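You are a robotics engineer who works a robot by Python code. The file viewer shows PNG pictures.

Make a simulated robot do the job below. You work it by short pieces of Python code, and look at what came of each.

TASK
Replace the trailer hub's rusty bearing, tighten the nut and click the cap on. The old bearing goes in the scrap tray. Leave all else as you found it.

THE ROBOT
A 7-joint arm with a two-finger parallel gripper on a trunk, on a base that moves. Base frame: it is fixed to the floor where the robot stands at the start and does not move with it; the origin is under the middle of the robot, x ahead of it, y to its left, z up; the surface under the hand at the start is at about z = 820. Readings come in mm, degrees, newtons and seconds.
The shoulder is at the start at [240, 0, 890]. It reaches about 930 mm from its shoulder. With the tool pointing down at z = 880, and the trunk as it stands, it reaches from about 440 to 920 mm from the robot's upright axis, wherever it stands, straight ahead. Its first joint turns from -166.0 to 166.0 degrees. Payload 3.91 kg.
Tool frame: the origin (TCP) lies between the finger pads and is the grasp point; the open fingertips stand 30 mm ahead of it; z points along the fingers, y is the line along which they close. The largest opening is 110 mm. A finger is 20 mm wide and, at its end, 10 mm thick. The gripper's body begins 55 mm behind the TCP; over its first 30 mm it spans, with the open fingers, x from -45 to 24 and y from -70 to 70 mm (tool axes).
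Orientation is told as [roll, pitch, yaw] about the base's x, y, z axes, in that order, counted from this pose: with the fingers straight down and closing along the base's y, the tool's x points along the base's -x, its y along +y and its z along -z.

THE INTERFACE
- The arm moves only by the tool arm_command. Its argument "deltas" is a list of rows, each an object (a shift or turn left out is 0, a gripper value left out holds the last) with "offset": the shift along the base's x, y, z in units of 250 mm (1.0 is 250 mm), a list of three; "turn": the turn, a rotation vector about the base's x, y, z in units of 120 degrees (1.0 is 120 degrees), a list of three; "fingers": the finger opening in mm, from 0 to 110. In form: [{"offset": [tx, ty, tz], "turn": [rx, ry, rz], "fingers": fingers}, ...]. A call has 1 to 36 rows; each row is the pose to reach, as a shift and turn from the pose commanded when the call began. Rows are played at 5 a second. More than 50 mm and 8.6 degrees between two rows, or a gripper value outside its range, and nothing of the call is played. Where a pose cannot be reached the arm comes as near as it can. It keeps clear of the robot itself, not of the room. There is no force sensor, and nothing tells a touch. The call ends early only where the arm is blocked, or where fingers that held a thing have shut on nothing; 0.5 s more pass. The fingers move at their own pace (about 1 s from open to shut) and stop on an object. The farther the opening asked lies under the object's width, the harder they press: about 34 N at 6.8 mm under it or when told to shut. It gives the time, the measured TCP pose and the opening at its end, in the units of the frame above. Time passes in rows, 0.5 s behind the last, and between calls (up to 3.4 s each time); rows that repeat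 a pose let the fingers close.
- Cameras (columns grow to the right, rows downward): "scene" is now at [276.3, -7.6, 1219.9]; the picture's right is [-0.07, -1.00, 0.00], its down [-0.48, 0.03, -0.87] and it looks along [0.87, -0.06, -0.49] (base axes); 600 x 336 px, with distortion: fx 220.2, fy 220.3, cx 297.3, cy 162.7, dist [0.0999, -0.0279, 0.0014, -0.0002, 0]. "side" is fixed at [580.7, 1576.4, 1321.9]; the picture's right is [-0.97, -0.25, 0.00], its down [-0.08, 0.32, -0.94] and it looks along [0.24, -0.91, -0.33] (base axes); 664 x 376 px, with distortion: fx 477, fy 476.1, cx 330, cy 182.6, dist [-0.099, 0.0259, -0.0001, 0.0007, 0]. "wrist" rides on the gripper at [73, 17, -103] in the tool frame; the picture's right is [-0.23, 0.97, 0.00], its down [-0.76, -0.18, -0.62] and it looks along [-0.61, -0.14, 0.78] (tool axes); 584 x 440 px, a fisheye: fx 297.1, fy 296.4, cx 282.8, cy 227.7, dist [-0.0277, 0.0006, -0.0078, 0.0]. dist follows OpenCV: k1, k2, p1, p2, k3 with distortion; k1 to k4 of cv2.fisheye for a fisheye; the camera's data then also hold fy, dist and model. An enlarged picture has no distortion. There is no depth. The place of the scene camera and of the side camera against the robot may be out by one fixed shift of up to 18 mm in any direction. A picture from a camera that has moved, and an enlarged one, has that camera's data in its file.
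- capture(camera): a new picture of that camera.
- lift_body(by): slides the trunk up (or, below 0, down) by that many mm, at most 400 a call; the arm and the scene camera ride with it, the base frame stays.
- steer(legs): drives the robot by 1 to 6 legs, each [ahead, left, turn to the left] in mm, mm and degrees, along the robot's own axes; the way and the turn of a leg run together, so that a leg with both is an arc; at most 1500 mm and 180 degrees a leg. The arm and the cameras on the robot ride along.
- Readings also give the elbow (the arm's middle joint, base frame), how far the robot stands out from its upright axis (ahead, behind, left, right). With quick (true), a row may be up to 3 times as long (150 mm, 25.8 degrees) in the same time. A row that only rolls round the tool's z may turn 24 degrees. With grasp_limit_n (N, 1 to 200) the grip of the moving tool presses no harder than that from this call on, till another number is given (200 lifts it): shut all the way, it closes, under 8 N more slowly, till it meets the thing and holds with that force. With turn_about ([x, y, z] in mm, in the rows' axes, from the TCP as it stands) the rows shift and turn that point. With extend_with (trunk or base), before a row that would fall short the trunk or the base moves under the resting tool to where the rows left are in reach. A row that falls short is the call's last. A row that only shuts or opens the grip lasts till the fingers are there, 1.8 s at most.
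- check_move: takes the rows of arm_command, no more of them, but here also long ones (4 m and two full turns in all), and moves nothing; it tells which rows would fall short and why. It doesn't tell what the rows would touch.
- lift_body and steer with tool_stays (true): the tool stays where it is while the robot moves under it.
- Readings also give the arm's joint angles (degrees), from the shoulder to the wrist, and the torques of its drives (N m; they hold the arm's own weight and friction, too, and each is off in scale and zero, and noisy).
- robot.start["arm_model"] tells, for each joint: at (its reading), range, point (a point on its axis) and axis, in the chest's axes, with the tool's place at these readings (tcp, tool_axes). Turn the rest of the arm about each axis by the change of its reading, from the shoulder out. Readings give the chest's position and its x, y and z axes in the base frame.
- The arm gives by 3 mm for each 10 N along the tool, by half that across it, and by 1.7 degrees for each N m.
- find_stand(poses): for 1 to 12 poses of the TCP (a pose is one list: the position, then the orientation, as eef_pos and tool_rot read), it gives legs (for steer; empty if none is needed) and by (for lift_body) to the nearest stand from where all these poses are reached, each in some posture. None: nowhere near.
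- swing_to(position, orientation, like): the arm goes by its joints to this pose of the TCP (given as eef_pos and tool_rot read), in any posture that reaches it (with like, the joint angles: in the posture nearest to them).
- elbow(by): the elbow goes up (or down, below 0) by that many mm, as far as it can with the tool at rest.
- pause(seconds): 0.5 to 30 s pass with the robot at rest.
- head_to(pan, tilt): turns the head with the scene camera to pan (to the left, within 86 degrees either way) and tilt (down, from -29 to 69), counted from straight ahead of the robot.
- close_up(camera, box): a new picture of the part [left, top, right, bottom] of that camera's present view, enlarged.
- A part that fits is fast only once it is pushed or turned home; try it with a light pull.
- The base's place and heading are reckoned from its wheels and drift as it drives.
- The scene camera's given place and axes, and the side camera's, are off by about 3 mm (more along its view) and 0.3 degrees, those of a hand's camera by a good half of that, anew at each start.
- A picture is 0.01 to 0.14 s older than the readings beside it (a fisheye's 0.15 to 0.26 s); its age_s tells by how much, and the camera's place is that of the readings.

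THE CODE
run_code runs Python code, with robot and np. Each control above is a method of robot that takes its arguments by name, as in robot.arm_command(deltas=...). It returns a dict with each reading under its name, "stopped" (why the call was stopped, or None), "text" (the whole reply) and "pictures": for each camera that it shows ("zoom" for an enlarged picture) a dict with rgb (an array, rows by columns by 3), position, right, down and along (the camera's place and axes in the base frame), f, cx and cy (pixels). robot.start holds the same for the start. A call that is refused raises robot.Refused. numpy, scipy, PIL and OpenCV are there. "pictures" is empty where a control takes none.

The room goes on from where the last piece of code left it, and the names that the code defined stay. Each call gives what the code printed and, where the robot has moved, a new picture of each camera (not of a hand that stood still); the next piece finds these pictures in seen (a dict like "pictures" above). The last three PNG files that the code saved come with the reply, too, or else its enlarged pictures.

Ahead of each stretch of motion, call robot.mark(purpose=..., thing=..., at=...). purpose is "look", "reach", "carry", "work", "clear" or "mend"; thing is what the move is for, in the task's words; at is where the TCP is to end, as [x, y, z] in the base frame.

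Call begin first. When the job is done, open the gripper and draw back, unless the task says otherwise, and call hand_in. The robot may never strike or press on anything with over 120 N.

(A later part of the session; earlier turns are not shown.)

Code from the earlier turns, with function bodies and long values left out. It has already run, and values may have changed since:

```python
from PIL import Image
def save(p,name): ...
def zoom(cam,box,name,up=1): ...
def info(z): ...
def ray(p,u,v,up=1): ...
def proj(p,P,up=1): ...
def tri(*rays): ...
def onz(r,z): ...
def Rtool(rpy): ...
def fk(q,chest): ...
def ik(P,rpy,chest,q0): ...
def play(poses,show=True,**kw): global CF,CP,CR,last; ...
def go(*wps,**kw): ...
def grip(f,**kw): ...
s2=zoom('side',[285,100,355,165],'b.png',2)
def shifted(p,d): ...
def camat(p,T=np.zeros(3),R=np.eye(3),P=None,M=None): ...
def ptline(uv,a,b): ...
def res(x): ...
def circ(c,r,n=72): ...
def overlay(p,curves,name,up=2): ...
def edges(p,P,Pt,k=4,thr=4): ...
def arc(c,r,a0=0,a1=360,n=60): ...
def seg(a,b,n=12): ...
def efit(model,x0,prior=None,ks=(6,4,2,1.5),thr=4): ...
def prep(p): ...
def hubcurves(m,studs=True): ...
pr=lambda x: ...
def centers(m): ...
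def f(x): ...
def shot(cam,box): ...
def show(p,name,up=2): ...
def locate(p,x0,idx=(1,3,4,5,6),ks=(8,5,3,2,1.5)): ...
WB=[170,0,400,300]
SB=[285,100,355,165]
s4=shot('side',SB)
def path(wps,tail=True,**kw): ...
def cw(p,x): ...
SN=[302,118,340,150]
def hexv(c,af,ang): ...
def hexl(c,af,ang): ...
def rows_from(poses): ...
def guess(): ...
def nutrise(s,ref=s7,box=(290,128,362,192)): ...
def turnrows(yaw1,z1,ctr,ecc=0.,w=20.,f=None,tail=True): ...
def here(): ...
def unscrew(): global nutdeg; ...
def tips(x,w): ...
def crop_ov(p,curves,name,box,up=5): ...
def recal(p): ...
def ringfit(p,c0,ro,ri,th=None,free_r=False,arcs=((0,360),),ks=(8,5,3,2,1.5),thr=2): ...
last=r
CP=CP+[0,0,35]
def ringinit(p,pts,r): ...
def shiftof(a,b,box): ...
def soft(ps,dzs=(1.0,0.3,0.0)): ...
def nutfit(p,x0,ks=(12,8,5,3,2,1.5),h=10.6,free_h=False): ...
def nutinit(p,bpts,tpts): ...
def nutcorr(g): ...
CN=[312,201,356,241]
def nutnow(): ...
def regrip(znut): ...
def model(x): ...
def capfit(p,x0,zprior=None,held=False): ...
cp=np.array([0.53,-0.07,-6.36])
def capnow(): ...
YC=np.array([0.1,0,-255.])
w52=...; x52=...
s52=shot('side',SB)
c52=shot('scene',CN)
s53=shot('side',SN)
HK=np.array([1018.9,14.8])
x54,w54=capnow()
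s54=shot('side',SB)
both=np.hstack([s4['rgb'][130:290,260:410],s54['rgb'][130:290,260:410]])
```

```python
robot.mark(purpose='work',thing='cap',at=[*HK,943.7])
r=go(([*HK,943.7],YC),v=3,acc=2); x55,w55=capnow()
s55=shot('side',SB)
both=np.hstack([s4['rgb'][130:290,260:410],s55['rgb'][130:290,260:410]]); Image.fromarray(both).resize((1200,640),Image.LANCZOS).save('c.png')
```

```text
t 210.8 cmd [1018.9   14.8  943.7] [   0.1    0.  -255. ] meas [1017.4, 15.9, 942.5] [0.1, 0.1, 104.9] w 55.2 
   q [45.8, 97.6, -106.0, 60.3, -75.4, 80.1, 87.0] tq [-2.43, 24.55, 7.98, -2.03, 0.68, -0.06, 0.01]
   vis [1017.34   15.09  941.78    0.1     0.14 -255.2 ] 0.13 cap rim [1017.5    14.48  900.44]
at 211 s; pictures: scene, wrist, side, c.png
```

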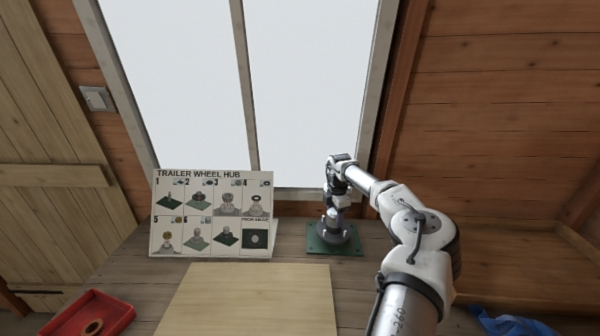

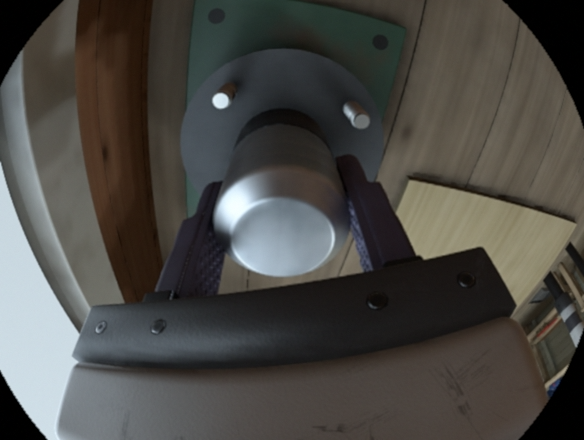

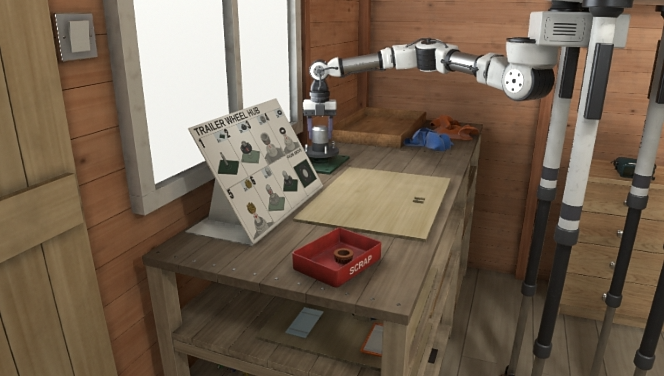

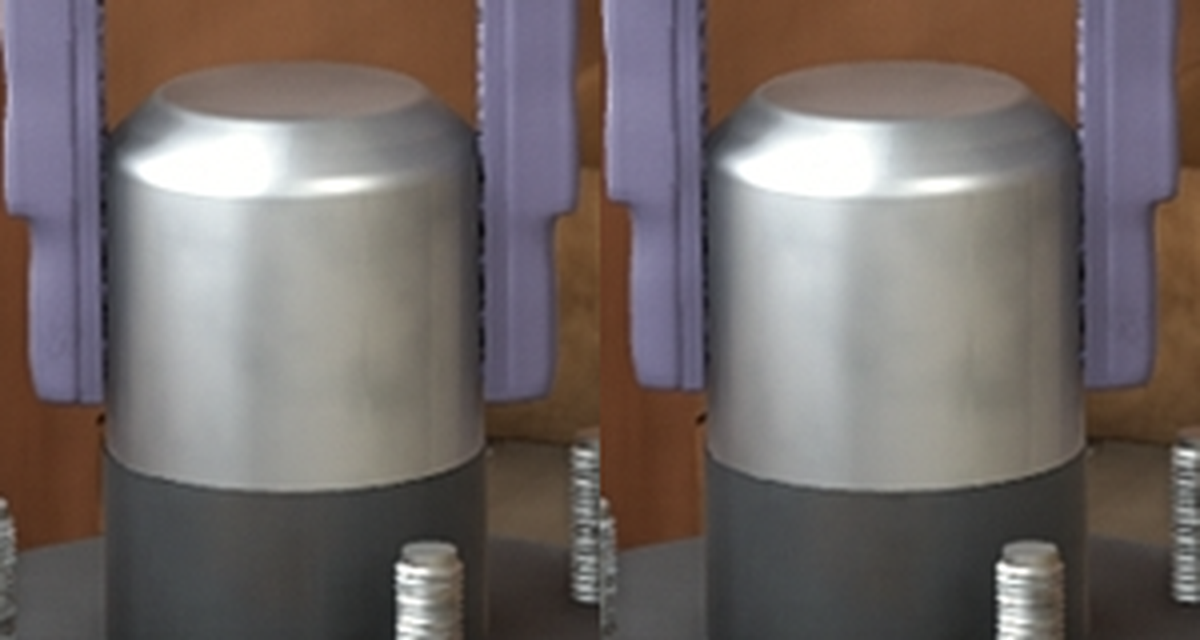

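```python
r=go(([*HK,945.9],YC),v=2,acc=2); x56,w56=capnow()
s56=shot('side',SB)
both=np.hstack([s4['rgb'][130:290,260:410],s56['rgb'][130:290,260:410]]); Image.fromarray(both).resize((1200,640),Image.LANCZOS).save('c.png')
q=np.array(last['joint angles']); p,R,pts,axs=fk(q,np.zeros(3)); J=np.array([np.cross(axs[i],p-[0,0,20]-pts[i]) for i in range(7)])
free=np.array([0.0,24.4,6.85,-2.5,0.03,-0.08,0.0]); print('force on cap',np.linalg.lstsq(J,np.array(last['joint torques'])-free,rcond=None)[0])
```

```text
t 211.7 cmd [1018.9   14.8  945.9] [   0.1    0.  -255. ] meas [1017.4, 15.9, 942.5] [0.1, 0.1, 104.9] w 55.2 
   q [46.0, 97.7, -106.0, 60.6, -75.3, 80.1, 87.1] tq [-0.34, 29.53, 9.06, -3.96, 0.38, 0.5, -0.05]
   vis [1017.35   15.06  941.79    0.09    0.11 -255.2 ] 0.12 cap rim [1017.5    14.47  900.45]
force on cap [-0.   -0.    0.01]
at 212 s; pictures: scene, wrist, side, c.png
```

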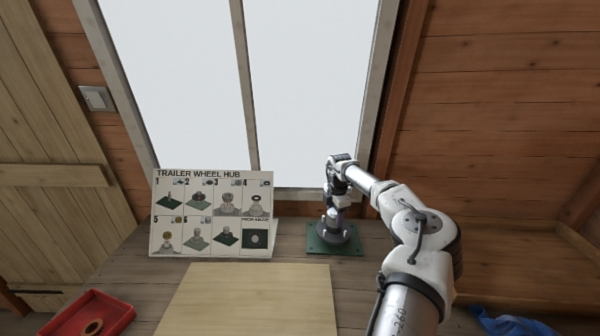

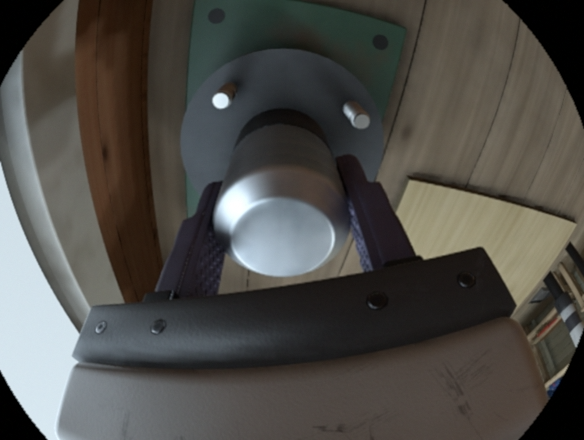

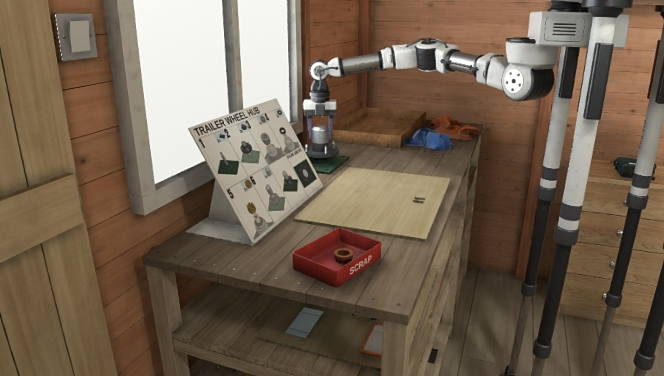

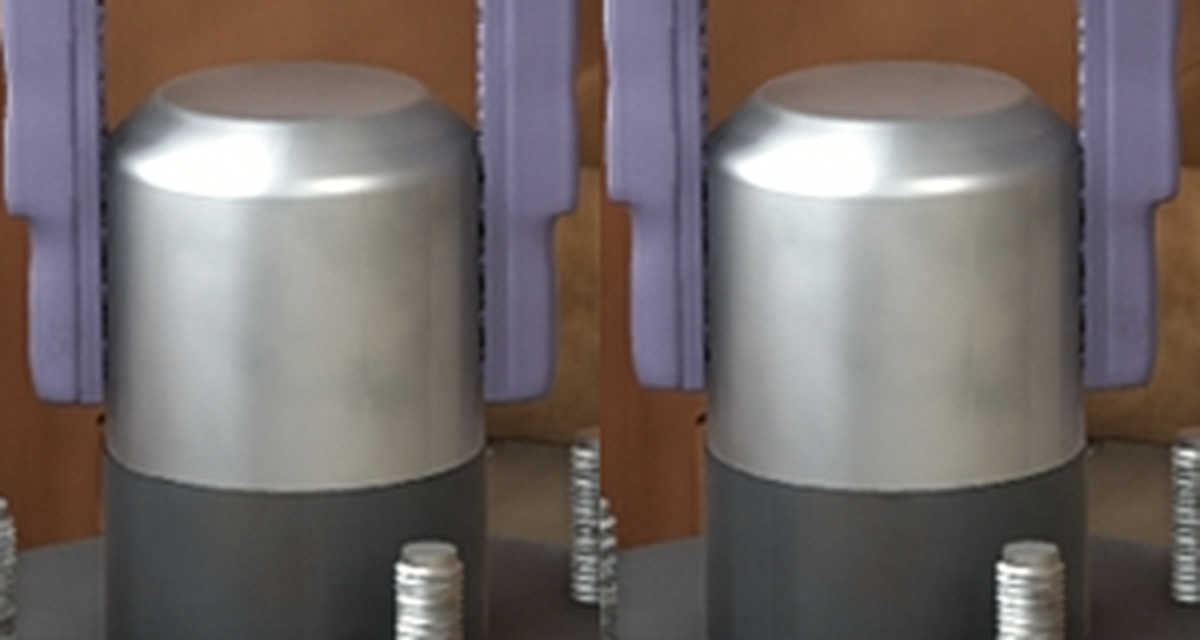

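```python
robot.mark(purpose='clear',thing='cap',at=[860,110,1070])
P=np.r_[HK,942.]
r=play([(P,YC,None),(P,YC,90)])
if last['width']>70:
    r=go(([*HK,1040],YC),([860,110,1070],YC),v=36,acc=9,blend=30)
s57=shot('side',SB)
both=np.hstack([s2['rgb'][130:370,220:460],s57['rgb'][130:370,220:460]]); Image.fromarray(both).resize((1200,600),Image.LANCZOS).save('a.png')
zf=shot('side',[170,95,490,300]); show(zf,'b.png')
```

```text
t 212.8 cmd [1018.9   14.8  942. ] [   0.1    0.  -255. ] meas [1017.4, 16.5, 942.8] [0.0, 0.1, 104.9] w 90.2 
   q [45.9, 97.7, -106.0, 60.5, -75.3, 80.1, 87.0] tq [-0.23, 23.63, 6.59, -2.87, -0.01, -0.09, -0.02]
t 215.7 cmd [ 860.  110. 1070.] [   0.1    0.  -255. ] meas [859.5, 112.6, 1071.3] [0.0, 0.1, 104.9] w 90.2 
   q [66.0, 108.3, -87.0, 105.0, -71.7, 88.1, 114.0] tq [0.23, 16.32, 7.84, -3.2, 0.15, -0.05, -0.03]
at 216 s; pictures: scene, wrist, side, a.png, b.png
```

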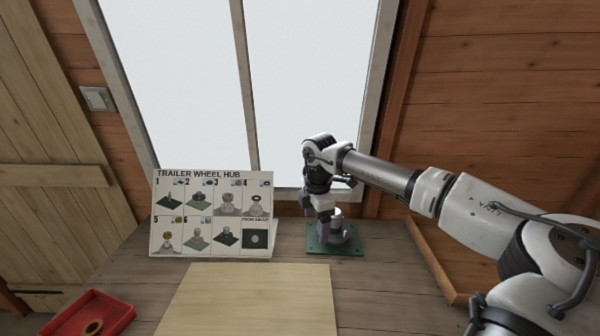

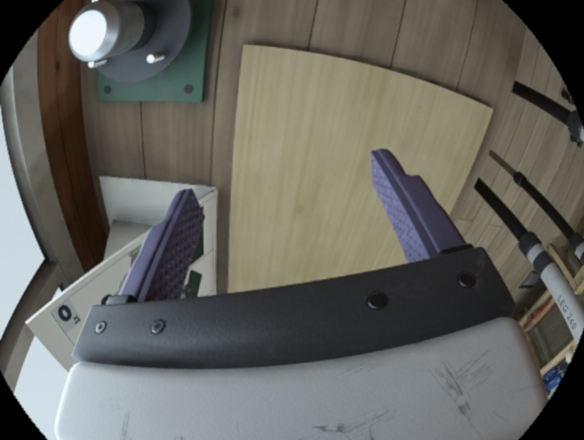

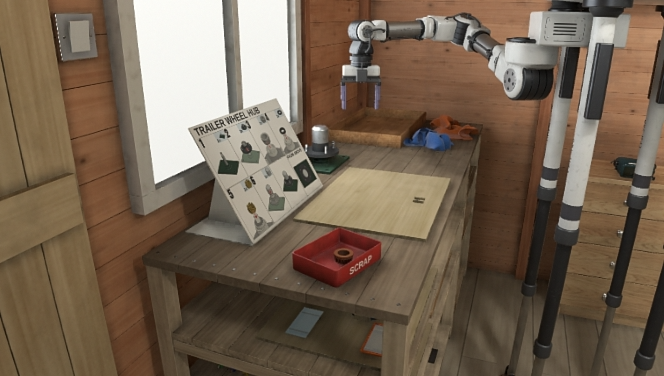

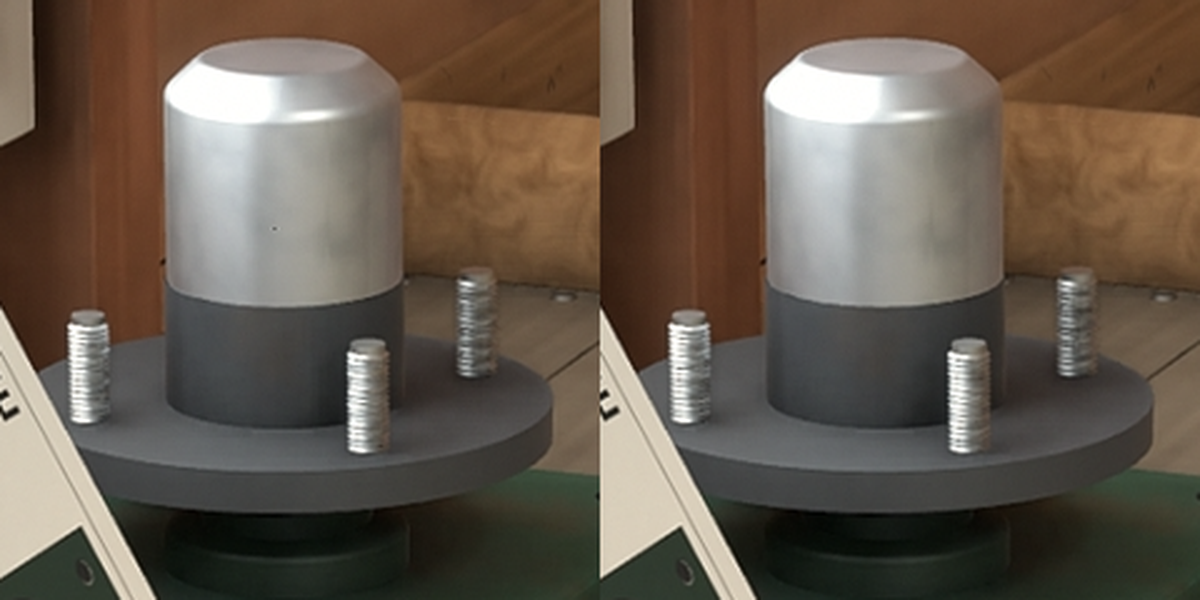

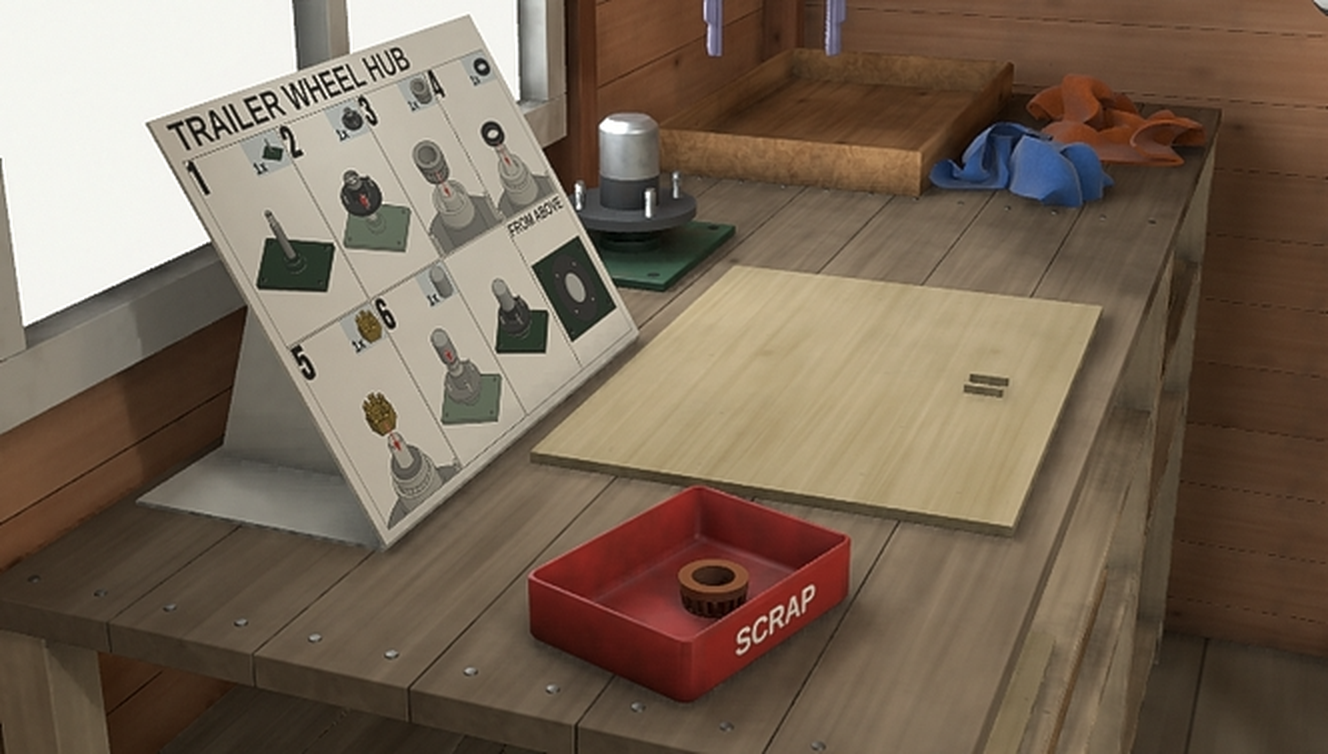

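Request:
hand_in()

```text
Handed in.
```

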